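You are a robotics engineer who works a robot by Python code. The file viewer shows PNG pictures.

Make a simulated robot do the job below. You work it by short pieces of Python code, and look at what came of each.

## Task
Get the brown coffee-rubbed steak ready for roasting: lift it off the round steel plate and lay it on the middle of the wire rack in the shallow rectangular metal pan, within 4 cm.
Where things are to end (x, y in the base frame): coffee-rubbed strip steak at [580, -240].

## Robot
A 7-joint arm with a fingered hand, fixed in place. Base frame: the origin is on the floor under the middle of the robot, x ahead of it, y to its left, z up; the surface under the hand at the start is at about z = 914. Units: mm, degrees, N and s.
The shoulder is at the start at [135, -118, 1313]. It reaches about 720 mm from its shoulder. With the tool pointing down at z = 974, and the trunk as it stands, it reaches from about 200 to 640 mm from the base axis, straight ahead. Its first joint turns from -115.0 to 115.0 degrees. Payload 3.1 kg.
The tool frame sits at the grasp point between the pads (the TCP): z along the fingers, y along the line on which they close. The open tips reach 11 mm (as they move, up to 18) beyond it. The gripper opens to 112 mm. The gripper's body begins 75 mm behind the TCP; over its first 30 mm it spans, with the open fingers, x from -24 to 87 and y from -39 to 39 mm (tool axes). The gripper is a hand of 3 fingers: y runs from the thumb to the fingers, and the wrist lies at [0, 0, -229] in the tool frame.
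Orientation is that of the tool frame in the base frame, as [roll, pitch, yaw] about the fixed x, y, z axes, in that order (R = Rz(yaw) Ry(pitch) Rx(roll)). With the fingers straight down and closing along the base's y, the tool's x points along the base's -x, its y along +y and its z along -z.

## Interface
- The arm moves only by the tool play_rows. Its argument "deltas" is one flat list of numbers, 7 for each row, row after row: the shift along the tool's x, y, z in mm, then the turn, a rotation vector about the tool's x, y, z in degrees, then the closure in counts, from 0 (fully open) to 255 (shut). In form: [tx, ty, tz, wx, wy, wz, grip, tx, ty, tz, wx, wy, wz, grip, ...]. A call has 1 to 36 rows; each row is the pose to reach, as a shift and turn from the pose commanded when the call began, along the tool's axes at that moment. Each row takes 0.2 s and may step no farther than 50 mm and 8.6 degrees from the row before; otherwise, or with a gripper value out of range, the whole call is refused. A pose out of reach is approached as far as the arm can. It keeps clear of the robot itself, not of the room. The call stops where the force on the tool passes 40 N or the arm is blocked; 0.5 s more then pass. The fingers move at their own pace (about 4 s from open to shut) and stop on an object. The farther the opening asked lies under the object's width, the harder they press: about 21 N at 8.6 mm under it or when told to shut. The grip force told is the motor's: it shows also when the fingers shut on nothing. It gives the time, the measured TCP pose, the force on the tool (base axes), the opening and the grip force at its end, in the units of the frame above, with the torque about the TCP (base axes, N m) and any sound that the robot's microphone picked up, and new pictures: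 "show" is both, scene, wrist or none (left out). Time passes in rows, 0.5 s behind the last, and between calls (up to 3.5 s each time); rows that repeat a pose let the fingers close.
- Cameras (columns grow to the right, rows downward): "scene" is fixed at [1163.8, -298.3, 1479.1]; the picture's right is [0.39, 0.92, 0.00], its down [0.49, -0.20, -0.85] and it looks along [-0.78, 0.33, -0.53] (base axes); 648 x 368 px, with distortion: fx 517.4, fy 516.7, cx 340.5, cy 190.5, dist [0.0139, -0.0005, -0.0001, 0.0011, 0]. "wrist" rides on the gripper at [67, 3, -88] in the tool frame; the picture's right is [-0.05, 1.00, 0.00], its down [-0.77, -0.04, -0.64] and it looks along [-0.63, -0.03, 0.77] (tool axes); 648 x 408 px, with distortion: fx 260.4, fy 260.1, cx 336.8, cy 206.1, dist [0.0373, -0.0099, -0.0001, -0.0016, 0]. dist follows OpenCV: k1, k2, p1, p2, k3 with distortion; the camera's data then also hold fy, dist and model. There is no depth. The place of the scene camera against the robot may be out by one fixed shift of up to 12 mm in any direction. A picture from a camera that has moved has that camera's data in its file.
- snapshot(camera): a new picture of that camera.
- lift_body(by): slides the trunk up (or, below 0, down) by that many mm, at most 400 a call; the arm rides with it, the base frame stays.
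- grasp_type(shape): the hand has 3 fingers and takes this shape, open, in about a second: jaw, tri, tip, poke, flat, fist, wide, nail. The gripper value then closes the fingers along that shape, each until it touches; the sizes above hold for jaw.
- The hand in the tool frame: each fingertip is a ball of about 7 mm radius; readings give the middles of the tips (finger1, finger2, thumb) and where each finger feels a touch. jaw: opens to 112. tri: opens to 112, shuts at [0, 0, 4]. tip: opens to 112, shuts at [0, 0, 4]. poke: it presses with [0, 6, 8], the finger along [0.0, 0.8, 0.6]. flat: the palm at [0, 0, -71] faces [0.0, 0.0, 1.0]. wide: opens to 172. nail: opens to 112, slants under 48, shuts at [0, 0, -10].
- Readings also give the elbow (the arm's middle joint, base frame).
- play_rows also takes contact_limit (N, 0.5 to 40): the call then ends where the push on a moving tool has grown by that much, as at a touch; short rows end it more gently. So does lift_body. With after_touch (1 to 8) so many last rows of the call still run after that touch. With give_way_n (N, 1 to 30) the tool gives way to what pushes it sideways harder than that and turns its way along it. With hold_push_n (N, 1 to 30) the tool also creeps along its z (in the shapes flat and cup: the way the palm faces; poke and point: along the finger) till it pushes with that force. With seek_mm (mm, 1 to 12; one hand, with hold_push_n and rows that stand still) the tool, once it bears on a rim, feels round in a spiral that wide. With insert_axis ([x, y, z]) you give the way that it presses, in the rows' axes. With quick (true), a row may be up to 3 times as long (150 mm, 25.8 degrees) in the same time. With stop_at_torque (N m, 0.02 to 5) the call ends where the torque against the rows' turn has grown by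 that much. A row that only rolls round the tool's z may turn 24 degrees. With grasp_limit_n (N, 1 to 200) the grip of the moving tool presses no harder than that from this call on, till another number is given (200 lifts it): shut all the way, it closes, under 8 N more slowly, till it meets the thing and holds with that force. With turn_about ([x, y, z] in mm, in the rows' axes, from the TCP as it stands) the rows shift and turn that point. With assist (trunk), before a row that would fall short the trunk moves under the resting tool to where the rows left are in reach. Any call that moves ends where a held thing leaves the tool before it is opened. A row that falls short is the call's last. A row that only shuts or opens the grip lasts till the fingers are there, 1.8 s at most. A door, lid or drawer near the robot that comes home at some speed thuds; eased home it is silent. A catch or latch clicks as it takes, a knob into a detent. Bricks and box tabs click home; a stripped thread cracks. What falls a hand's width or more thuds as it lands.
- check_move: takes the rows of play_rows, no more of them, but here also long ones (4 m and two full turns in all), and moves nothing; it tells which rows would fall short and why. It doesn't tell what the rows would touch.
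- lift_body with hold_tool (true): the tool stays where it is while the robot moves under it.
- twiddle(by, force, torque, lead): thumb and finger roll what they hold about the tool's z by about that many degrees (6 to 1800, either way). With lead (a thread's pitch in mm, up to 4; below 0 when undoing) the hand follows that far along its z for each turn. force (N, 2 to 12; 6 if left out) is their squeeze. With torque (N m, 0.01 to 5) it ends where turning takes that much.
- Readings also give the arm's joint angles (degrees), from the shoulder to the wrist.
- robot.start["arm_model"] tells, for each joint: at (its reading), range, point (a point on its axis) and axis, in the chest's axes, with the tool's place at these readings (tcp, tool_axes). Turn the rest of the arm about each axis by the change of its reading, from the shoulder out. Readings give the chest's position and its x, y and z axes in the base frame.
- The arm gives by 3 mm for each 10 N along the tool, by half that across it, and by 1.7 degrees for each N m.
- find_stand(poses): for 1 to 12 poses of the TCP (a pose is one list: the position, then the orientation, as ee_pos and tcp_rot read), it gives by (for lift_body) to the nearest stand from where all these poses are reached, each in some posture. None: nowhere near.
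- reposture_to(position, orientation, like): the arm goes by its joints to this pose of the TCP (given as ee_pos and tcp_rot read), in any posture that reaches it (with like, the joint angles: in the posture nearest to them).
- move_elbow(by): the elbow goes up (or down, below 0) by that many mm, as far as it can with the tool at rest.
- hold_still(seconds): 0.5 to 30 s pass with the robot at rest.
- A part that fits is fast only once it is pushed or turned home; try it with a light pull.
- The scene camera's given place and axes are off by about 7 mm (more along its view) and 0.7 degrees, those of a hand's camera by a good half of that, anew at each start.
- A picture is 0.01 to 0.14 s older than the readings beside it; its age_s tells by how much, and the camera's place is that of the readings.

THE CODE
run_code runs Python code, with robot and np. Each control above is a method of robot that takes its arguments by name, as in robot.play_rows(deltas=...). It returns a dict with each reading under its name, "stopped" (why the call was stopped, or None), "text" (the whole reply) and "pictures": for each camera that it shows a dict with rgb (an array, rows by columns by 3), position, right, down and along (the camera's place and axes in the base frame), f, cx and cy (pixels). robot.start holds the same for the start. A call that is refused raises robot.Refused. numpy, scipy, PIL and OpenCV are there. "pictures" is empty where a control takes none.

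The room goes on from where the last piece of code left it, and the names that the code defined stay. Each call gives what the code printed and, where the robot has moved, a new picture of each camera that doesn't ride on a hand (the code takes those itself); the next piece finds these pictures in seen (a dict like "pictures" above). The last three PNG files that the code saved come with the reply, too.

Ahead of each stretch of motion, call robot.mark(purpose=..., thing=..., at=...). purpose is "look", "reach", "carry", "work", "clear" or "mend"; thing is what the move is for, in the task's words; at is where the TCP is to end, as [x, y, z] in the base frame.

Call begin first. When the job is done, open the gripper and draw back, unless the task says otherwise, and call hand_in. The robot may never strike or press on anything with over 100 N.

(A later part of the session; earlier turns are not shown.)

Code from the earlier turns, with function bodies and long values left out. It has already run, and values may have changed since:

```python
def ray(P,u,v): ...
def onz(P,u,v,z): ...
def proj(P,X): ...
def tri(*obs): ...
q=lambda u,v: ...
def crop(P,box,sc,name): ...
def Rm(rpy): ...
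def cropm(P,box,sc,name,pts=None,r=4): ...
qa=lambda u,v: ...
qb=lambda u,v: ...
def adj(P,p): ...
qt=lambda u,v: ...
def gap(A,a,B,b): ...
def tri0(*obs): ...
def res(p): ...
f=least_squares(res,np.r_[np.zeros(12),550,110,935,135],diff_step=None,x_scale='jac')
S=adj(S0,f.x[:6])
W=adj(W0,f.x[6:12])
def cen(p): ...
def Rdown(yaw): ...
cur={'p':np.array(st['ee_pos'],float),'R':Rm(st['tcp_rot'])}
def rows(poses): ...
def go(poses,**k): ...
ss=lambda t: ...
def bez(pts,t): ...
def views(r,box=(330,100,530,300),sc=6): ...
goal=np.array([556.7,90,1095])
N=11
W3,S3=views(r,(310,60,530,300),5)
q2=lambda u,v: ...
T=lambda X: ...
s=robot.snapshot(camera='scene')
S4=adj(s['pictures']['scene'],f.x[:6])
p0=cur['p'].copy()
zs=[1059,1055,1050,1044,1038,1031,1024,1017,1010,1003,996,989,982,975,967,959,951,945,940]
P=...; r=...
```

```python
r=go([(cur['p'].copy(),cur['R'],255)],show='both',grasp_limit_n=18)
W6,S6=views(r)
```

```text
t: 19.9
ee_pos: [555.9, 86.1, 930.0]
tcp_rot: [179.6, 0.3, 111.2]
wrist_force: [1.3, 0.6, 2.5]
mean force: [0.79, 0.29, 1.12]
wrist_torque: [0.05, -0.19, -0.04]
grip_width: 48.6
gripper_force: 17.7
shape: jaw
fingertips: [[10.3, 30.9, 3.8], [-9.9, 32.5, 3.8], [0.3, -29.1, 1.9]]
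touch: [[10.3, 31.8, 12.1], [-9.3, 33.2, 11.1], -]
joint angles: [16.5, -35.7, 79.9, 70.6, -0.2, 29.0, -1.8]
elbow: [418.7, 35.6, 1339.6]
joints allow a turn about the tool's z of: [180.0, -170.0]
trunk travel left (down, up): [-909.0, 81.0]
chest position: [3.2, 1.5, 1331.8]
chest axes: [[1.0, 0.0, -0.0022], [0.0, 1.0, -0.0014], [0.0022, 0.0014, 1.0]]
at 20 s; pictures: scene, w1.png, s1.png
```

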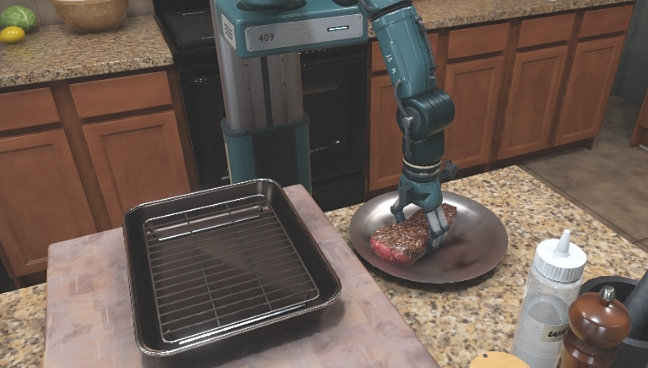

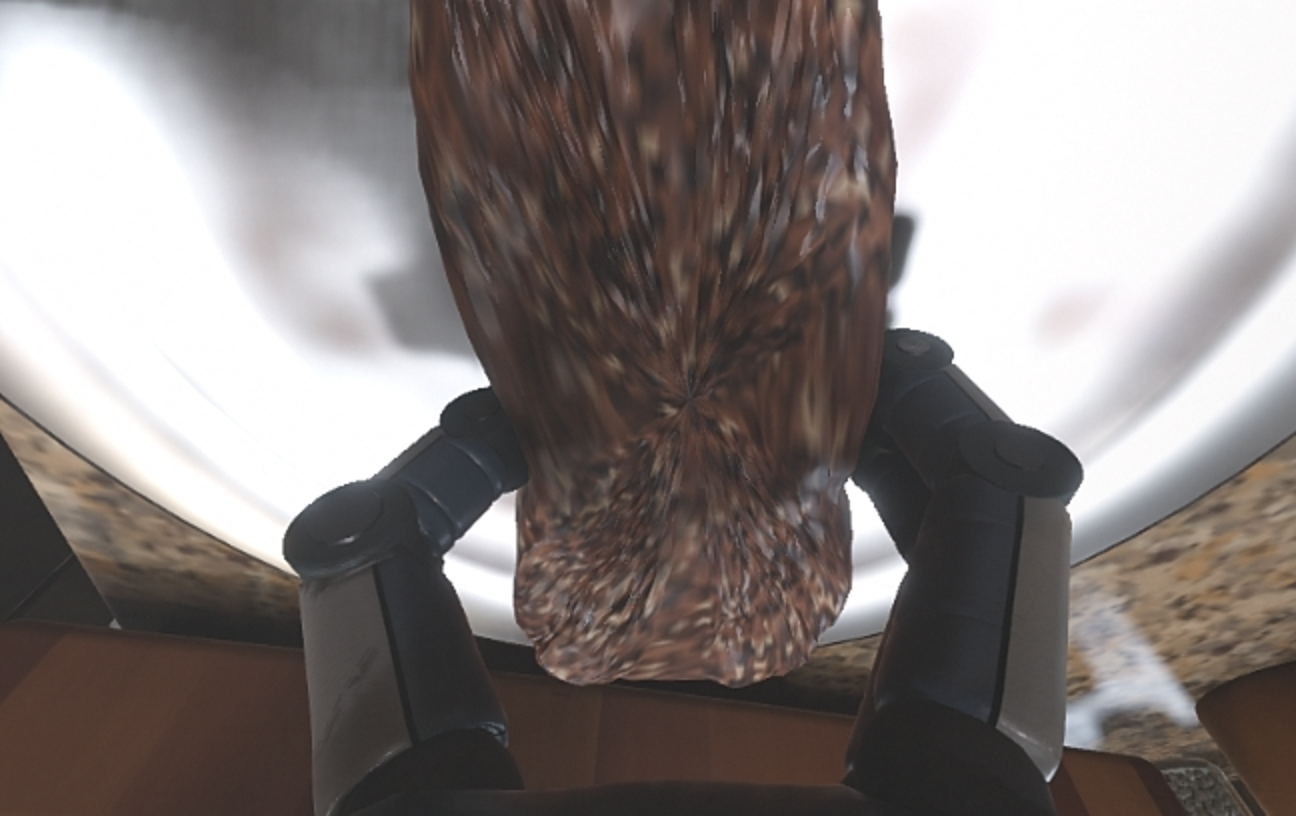

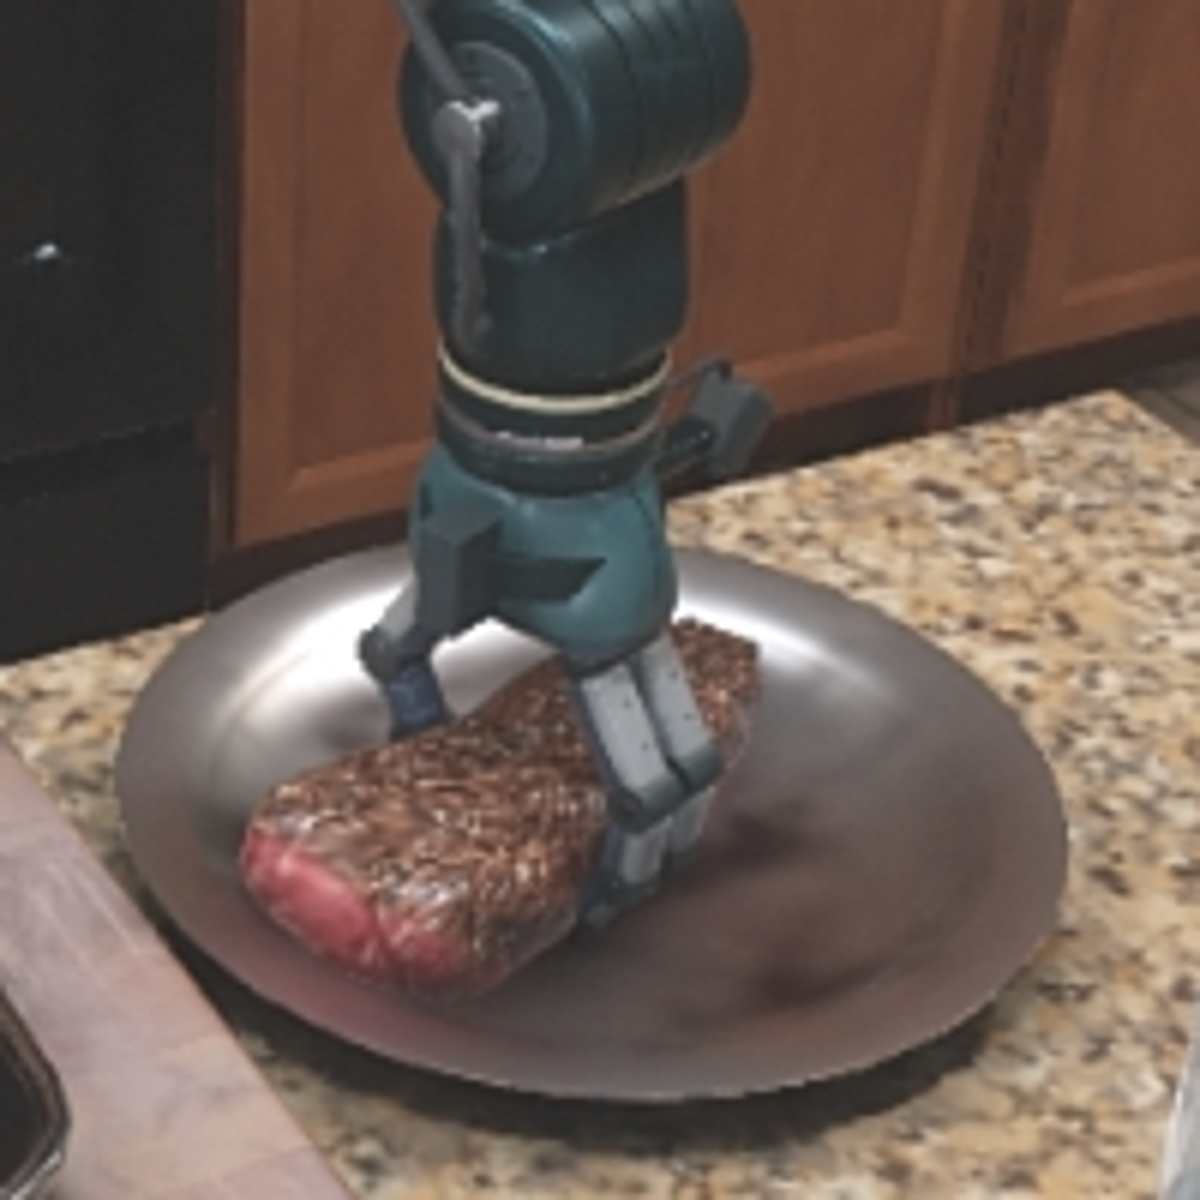

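```python
p0=cur['p'].copy();goal=p0+[0,0,50]
robot.mark(purpose='carry',thing='coffee-rubbed steak',at=goal.tolist())
N=10
r=go([(p0+(goal-p0)*ss(i/N),cur['R'],255) for i in range(1,N+1)],show='both')
W7,S7=views(r)
```

```text
t: 22.8
ee_pos: [556.3, 85.9, 979.1]
tcp_rot: [-180.0, 0.1, 111.0]
wrist_force: [-0.3, -0.5, -2.7]
wrist_torque: [0.03, 0.0, 0.0]
grip_width: 26.6
gripper_force: 18.0
shape: jaw
fingertips: [[10.2, 15.7, 3.6], [-10.0, 17.5, 2.8], [-0.1, -16.6, 1.0]]
joint angles: [18.4, -38.1, 69.6, 78.0, -0.3, 32.1, -1.2]
elbow: [410.8, 32.0, 1383.4]
joints allow a turn about the tool's z of: [180.0, -170.0]
trunk travel left (down, up): [-909.0, 81.0]
chest position: [3.5, -0.1, 1332.1]
chest axes: [[1.0, 0.0, -0.0025], [0.0, 1.0, -0.0012], [0.0025, 0.0012, 1.0]]
at 23 s; pictures: scene, w1.png, s1.png
```

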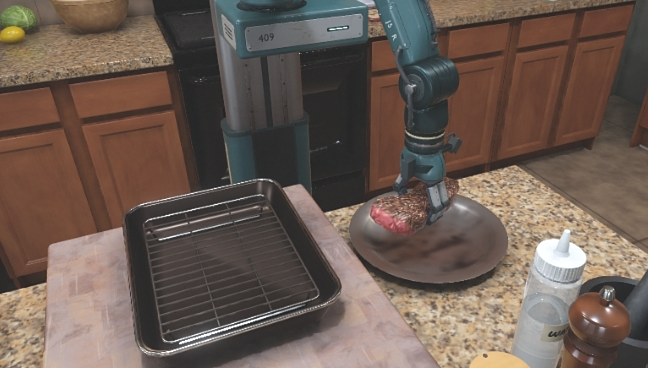

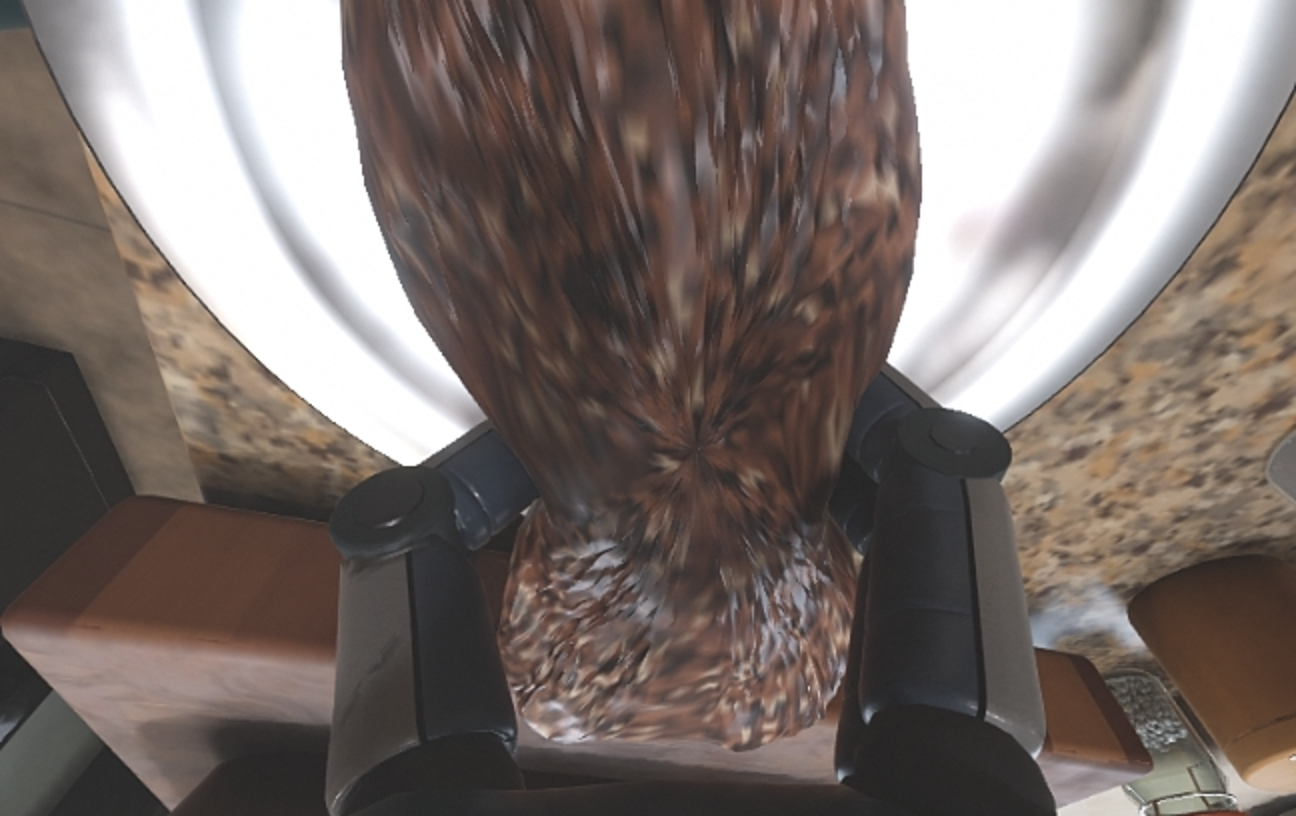

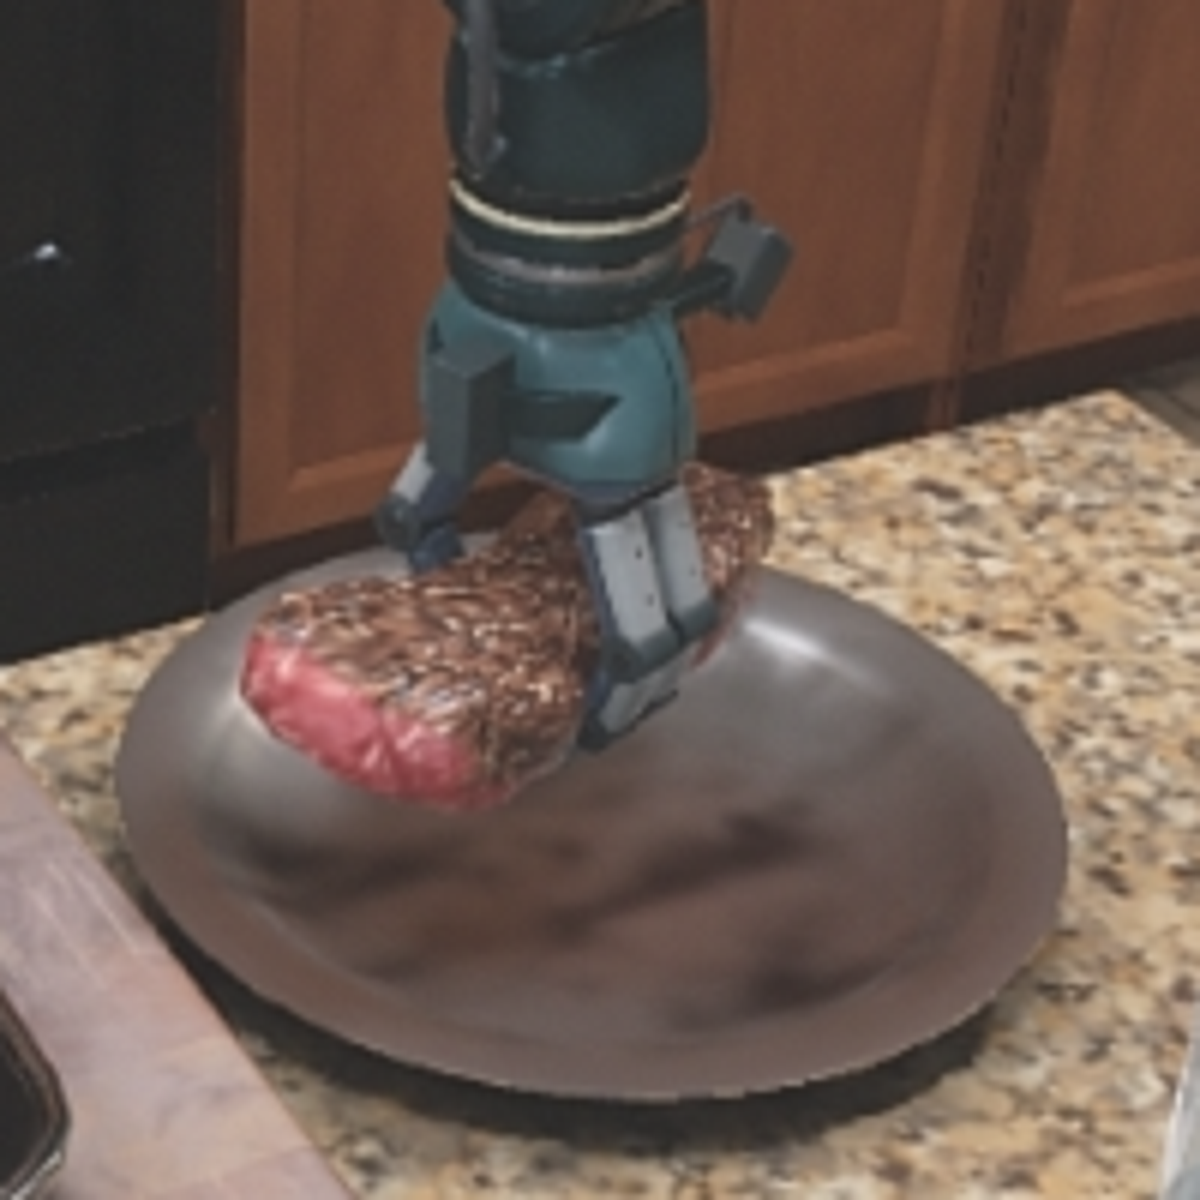

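```python
p0=cur['p'].copy();goal=np.array([584,-239.5,1050])
robot.mark(purpose='carry',thing='coffee-rubbed steak',at=[584,-239.5,1033])
N=24
P=[]
for i in range(1,N+1):
    t=ss(i/N)
    P.append((bez([p0,[556,86,1140],[584,-239.5,1130],goal],t),Rdown(111.2+(180-111.2)*ss(t)),255))
r=go(P,show='both')
W8,S8=views(r,(110,110,360,368),5)
```

```text
t: 28.8
ee_pos: [583.6, -242.3, 1048.6]
tcp_rot: [179.7, 0.0, 179.5]
wrist_force: [0.2, -0.2, -3.1]
wrist_torque: [0.02, 0.01, -0.03]
grip_width: 20.0
gripper_force: 17.9
shape: jaw
fingertips: [[9.9, 10.9, 2.4], [-9.2, 13.0, 1.9], [-0.8, -12.8, 0.8]]
joint angles: [40.1, -19.9, 70.9, 52.9, 0.4, 56.1, -109.9]
elbow: [384.2, -170.1, 1379.2]
joints allow a turn about the tool's z of: [290.0, -60.0]
trunk travel left (down, up): [-909.0, 81.0]
chest position: [3.7, -1.4, 1332.1]
chest axes: [[1.0, 0.0, -0.0024], [0.0, 1.0, 0.0006], [0.0024, -0.0006, 1.0]]
at 29 s; pictures: scene, w1.png, s1.png
```

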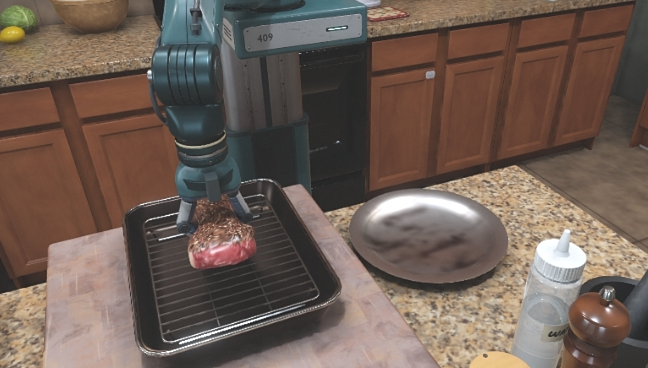

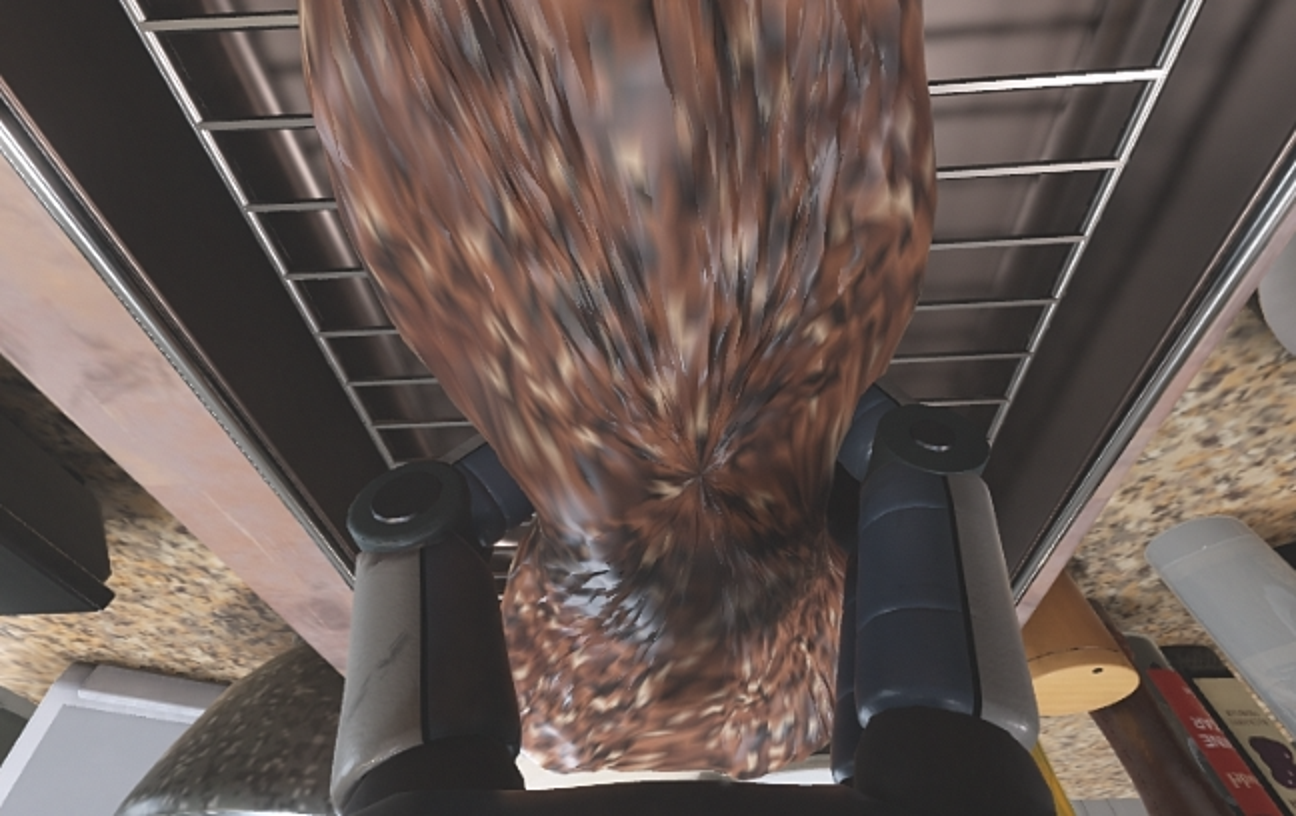

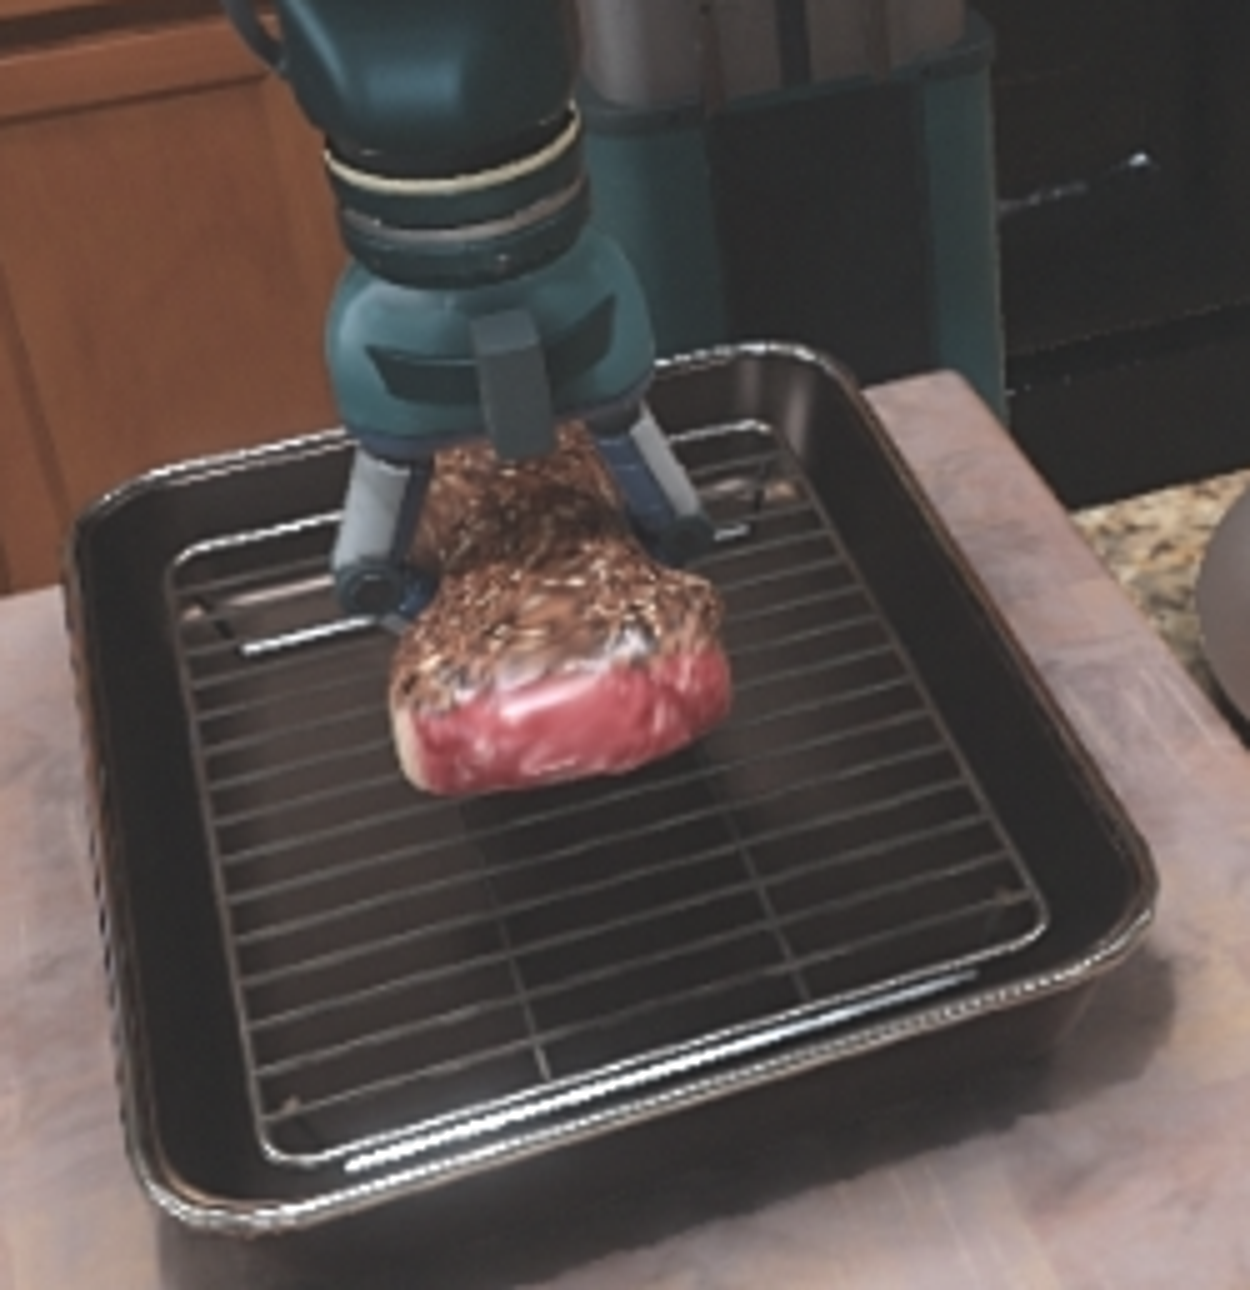

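```python
for z in (1010,1014,1018,1022):
    print(z,'W8',[onz(W8,*q2(*p),z)[:2].round(1).tolist() for p in [(143,25),(1163,73),(348,385),(1030,355)]],'W0',[onz(W,*q(*p),z)[:2].round(1).tolist() for p in [(447,485),(868,474)]])
```

```text
1010 W8 [[520.0, -340.5], [537.1, -139.3], [606.1, -340.7], [605.7, -139.2]] W0 [[491.4, -341.8], [492.1, -147.8]]
1014 W8 [[519.9, -337.3], [536.4, -142.4], [603.3, -337.5], [602.9, -142.3]] W0 [[489.2, -338.5], [489.9, -146.9]]
1018 W8 [[519.8, -334.2], [535.7, -145.6], [600.5, -334.3], [600.1, -145.4]] W0 [[487.0, -335.2], [487.8, -146.0]]
1022 W8 [[519.6, -331.0], [535.1, -148.7], [597.7, -331.2], [597.3, -148.6]] W0 [[484.9, -331.9], [485.6, -145.1]]
at 29 s; pictures: none, as the robot has not moved
```

```python
p0=cur['p'].copy();goal=np.array([584,-238,1034])
robot.mark(purpose='carry',thing='coffee-rubbed steak',at=[584,-240,1033])
N=5
r=go([(p0+(goal-p0)*ss(i/N),Rdown(180),255) for i in range(1,N+1)],show='none',contact_limit=4)
robot.mark(purpose='clear',thing='coffee-rubbed steak',at=cur['p'].tolist())
r=go([(cur['p'].copy(),cur['R'],120),(cur['p'].copy(),cur['R'],22)],show='both')
W9,S9=views(r,(110,110,360,368),5)
```

```text
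t: 30.1
ee_pos: [582.4, -239.6, 1030.4]
tcp_rot: [179.7, 0.0, 179.5]
wrist_force: [0.3, 0.0, -4.2]
wrist_torque: [0.03, 0.01, -0.01]
grip_width: 19.9
gripper_force: 18.3
shape: jaw
fingertips: [[9.9, 10.9, 2.4], [-9.2, 13.0, 1.9], [-0.8, -12.8, 0.8]]
joint angles: [39.8, -19.8, 73.3, 52.8, 0.4, 53.9, -109.8]
elbow: [387.4, -169.6, 1366.7]
joints allow a turn about the tool's z of: [290.0, -60.0]
trunk travel left (down, up): [-909.0, 81.0]
chest position: [3.7, -1.3, 1332.1]
chest axes: [[1.0, 0.0, -0.0024], [0.0, 1.0, 0.0006], [0.0024, -0.0006, 1.0]]
t: 32.1
ee_pos: [582.7, -239.6, 1030.6]
tcp_rot: [179.7, 0.0, 179.5]
wrist_force: [-0.3, 0.7, -0.5]
mean force: [-0.15, -0.04, -0.87]
wrist_torque: [0.04, 0.02, -0.03]
grip_width: 102.0
gripper_force: 0.0
shape: jaw
fingertips: [[10.3, 58.0, 4.2], [-10.2, 58.3, 5.0], [-0.4, -58.5, 3.6]]
joint angles: [39.6, -19.5, 73.5, 52.3, 0.4, 54.1, -109.8]
elbow: [388.8, -171.6, 1367.9]
joints allow a turn about the tool's z of: [290.0, -60.0]
trunk travel left (down, up): [-909.0, 81.0]
chest position: [2.3, -0.4, 1332.9]
chest axes: [[1.0, 0.0, -0.002], [0.0, 1.0, 0.0004], [0.002, -0.0004, 1.0]]
at 32 s; pictures: scene, w1.png, s1.png
```

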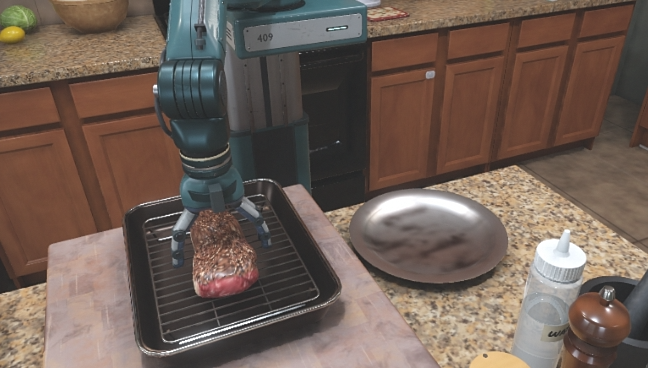

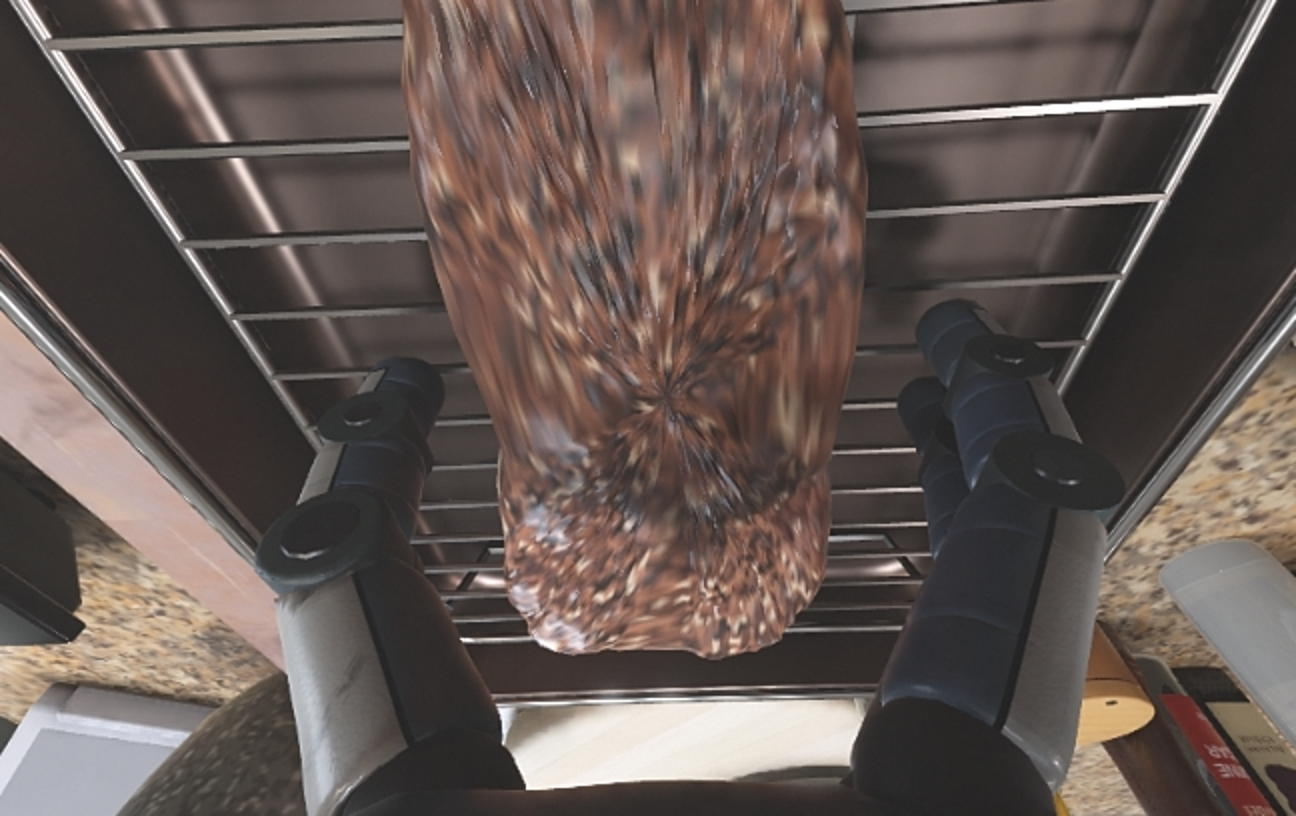

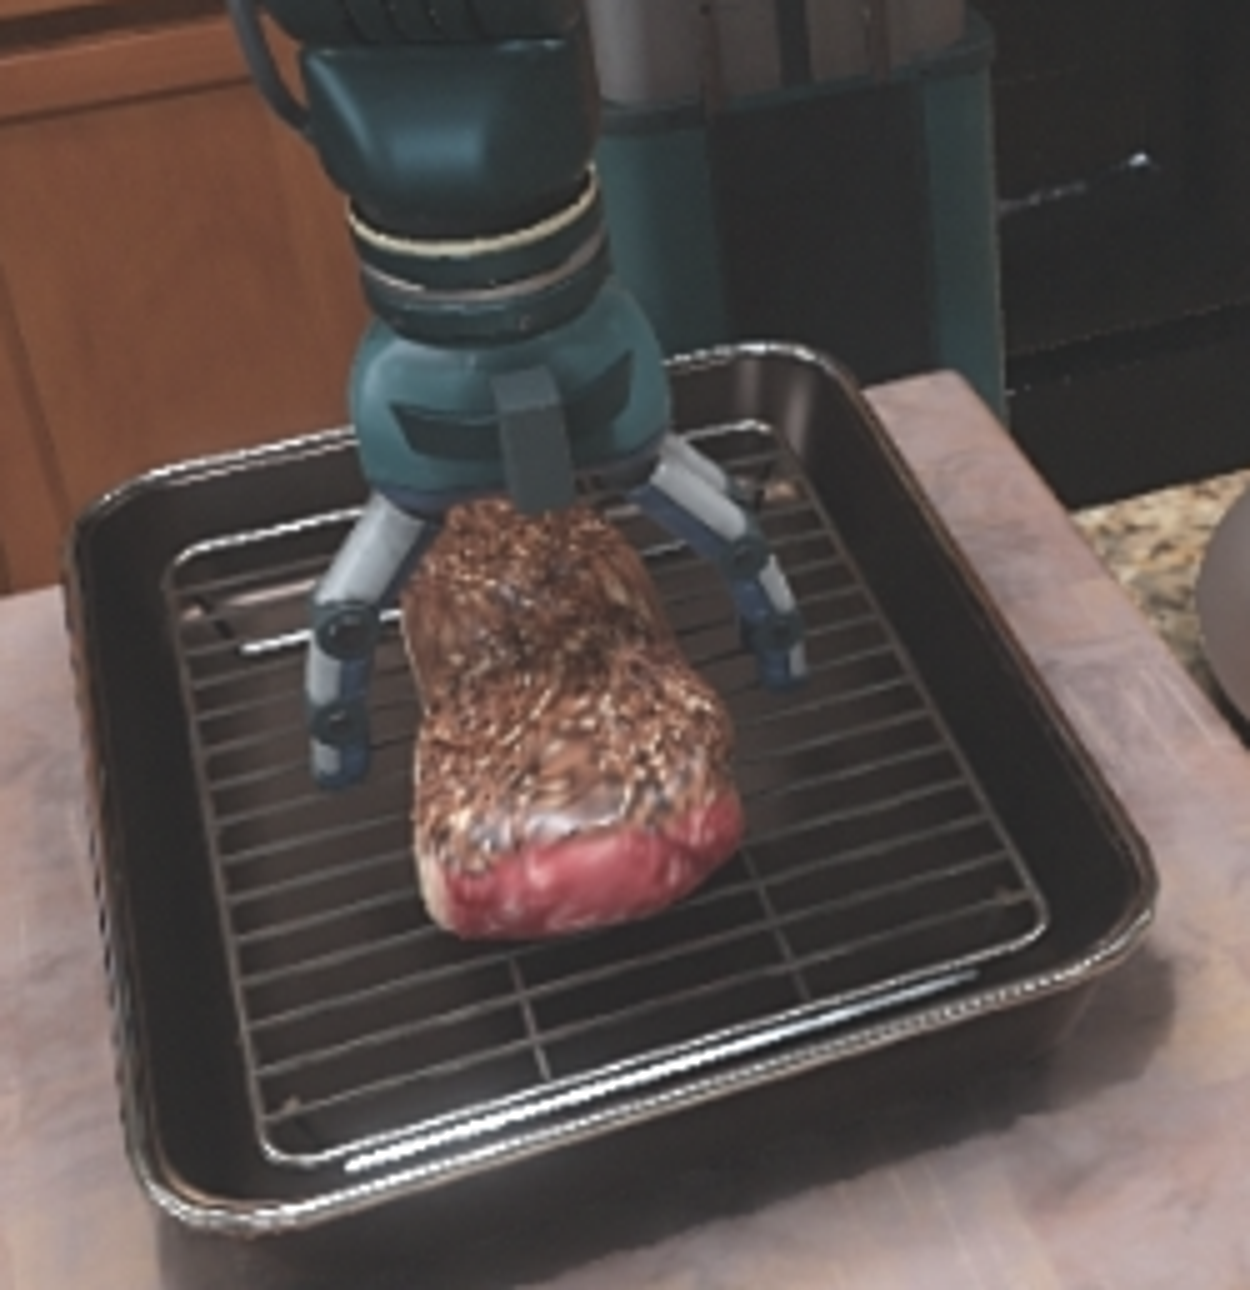

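```python
p0=cur['p'].copy();goal=np.array([520,-235,1200])
robot.mark(purpose='clear',thing='coffee-rubbed steak',at=goal.tolist())
N=10
r=go([(bez([p0,p0+[0,0,120],goal],ss(i/N)),Rdown(180),0) for i in range(1,N+1)],show='both')
W10,S10=views(r,(110,110,360,368),5)
cropm(W10,(0,0,648,408),2,'w1.png',[[580,-240,1048]]);cropm(S10,(110,110,360,368),5,'s1.png',[[580,-240,1048]])
```

```text
t: 34.4
ee_pos: [519.2, -237.6, 1196.5]
tcp_rot: [179.7, 0.0, 179.5]
wrist_force: [0.1, 0.1, 0.6]
wrist_torque: [-0.03, -0.02, -0.01]
grip_width: 111.7
gripper_force: 0.0
shape: jaw
fingertips: [[9.6, 63.2, 4.4], [-9.6, 62.6, 3.8], [0.0, -64.6, 2.5]]
joint angles: [52.0, -32.9, 38.6, 77.5, 0.3, 63.8, -108.8]
elbow: [308.8, -168.7, 1493.9]
joints allow a turn about the tool's z of: [290.0, -60.0]
trunk travel left (down, up): [-909.0, 81.0]
chest position: [1.7, -2.3, 1332.4]
chest axes: [[1.0, 0.0, -0.0015], [0.0, 1.0, 0.0005], [0.0015, -0.0005, 1.0]]
at 34 s; pictures: scene, w1.png, s1.png
```

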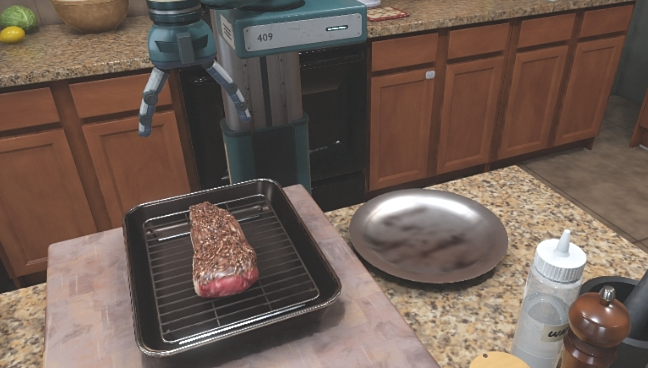

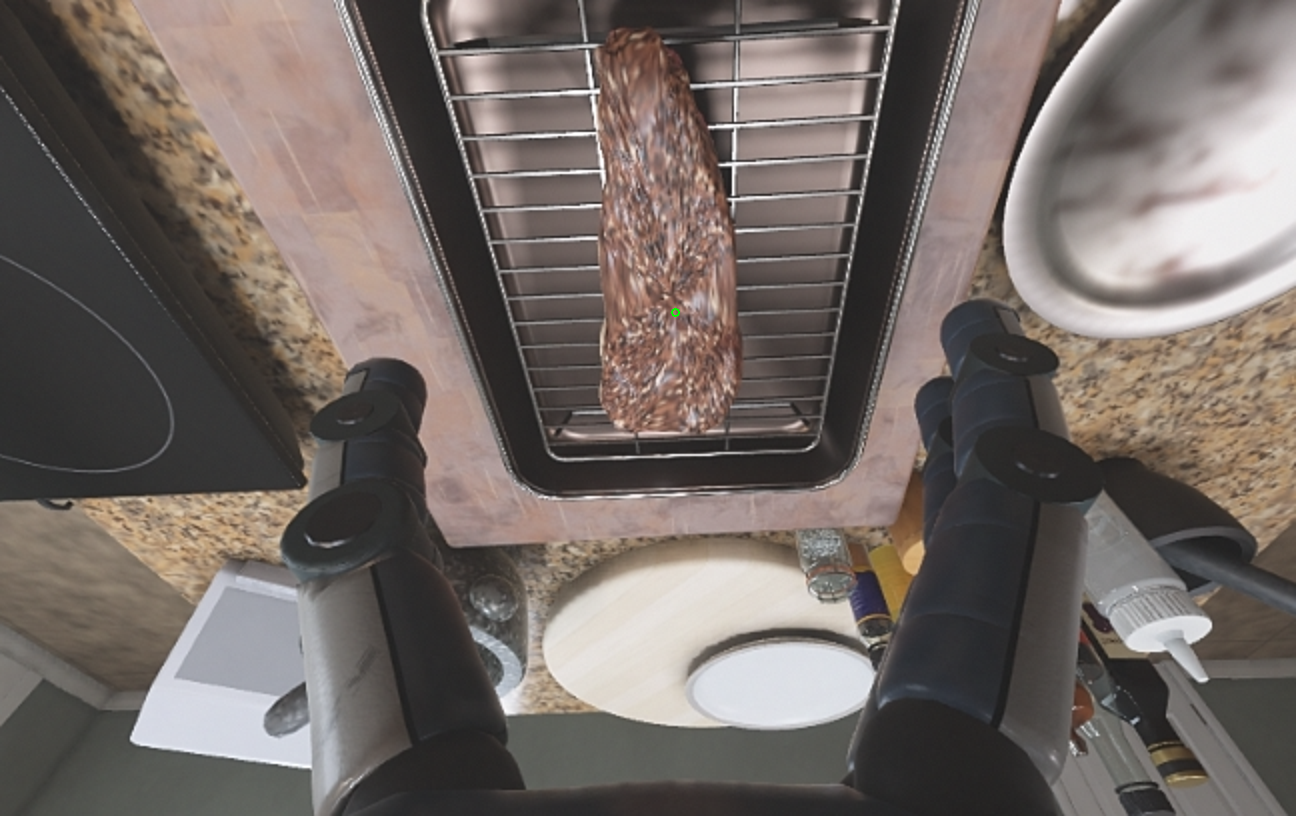

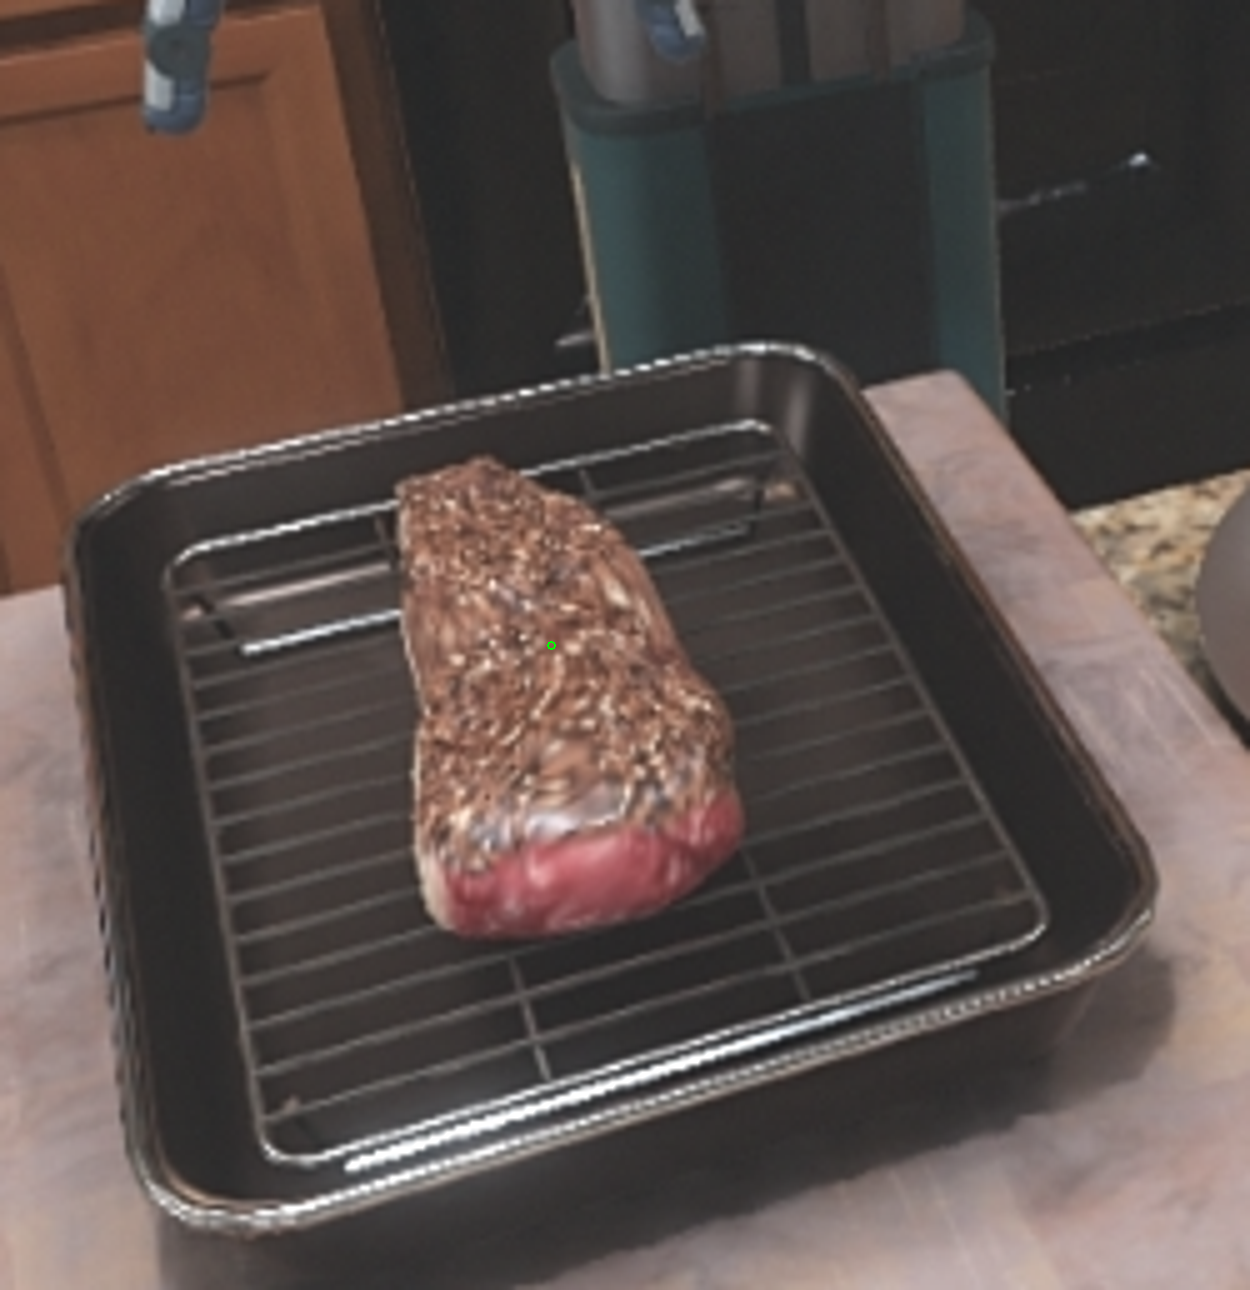

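```python
o=np.array([onz(W10,*q2(*p),1044)[:2] for p in [(610,30),(655,30),(685,70),(720,170),(736,250),(742,350),(725,425),(690,433),(625,430),(602,400),(600,250),(600,150),(597,60)]])
c,A=cen(o);print(c.round(1),np.linalg.norm(c-[580,-240]).round(1),(o.min(0)+o.max(0))/2)
```

```text
[ 577.3 -244.4] 5.1 [ 566.16175927 -245.28592301]
at 34 s; pictures: none, as the robot has not moved
```

Request:
hand_in()

```text
Handed in.
```

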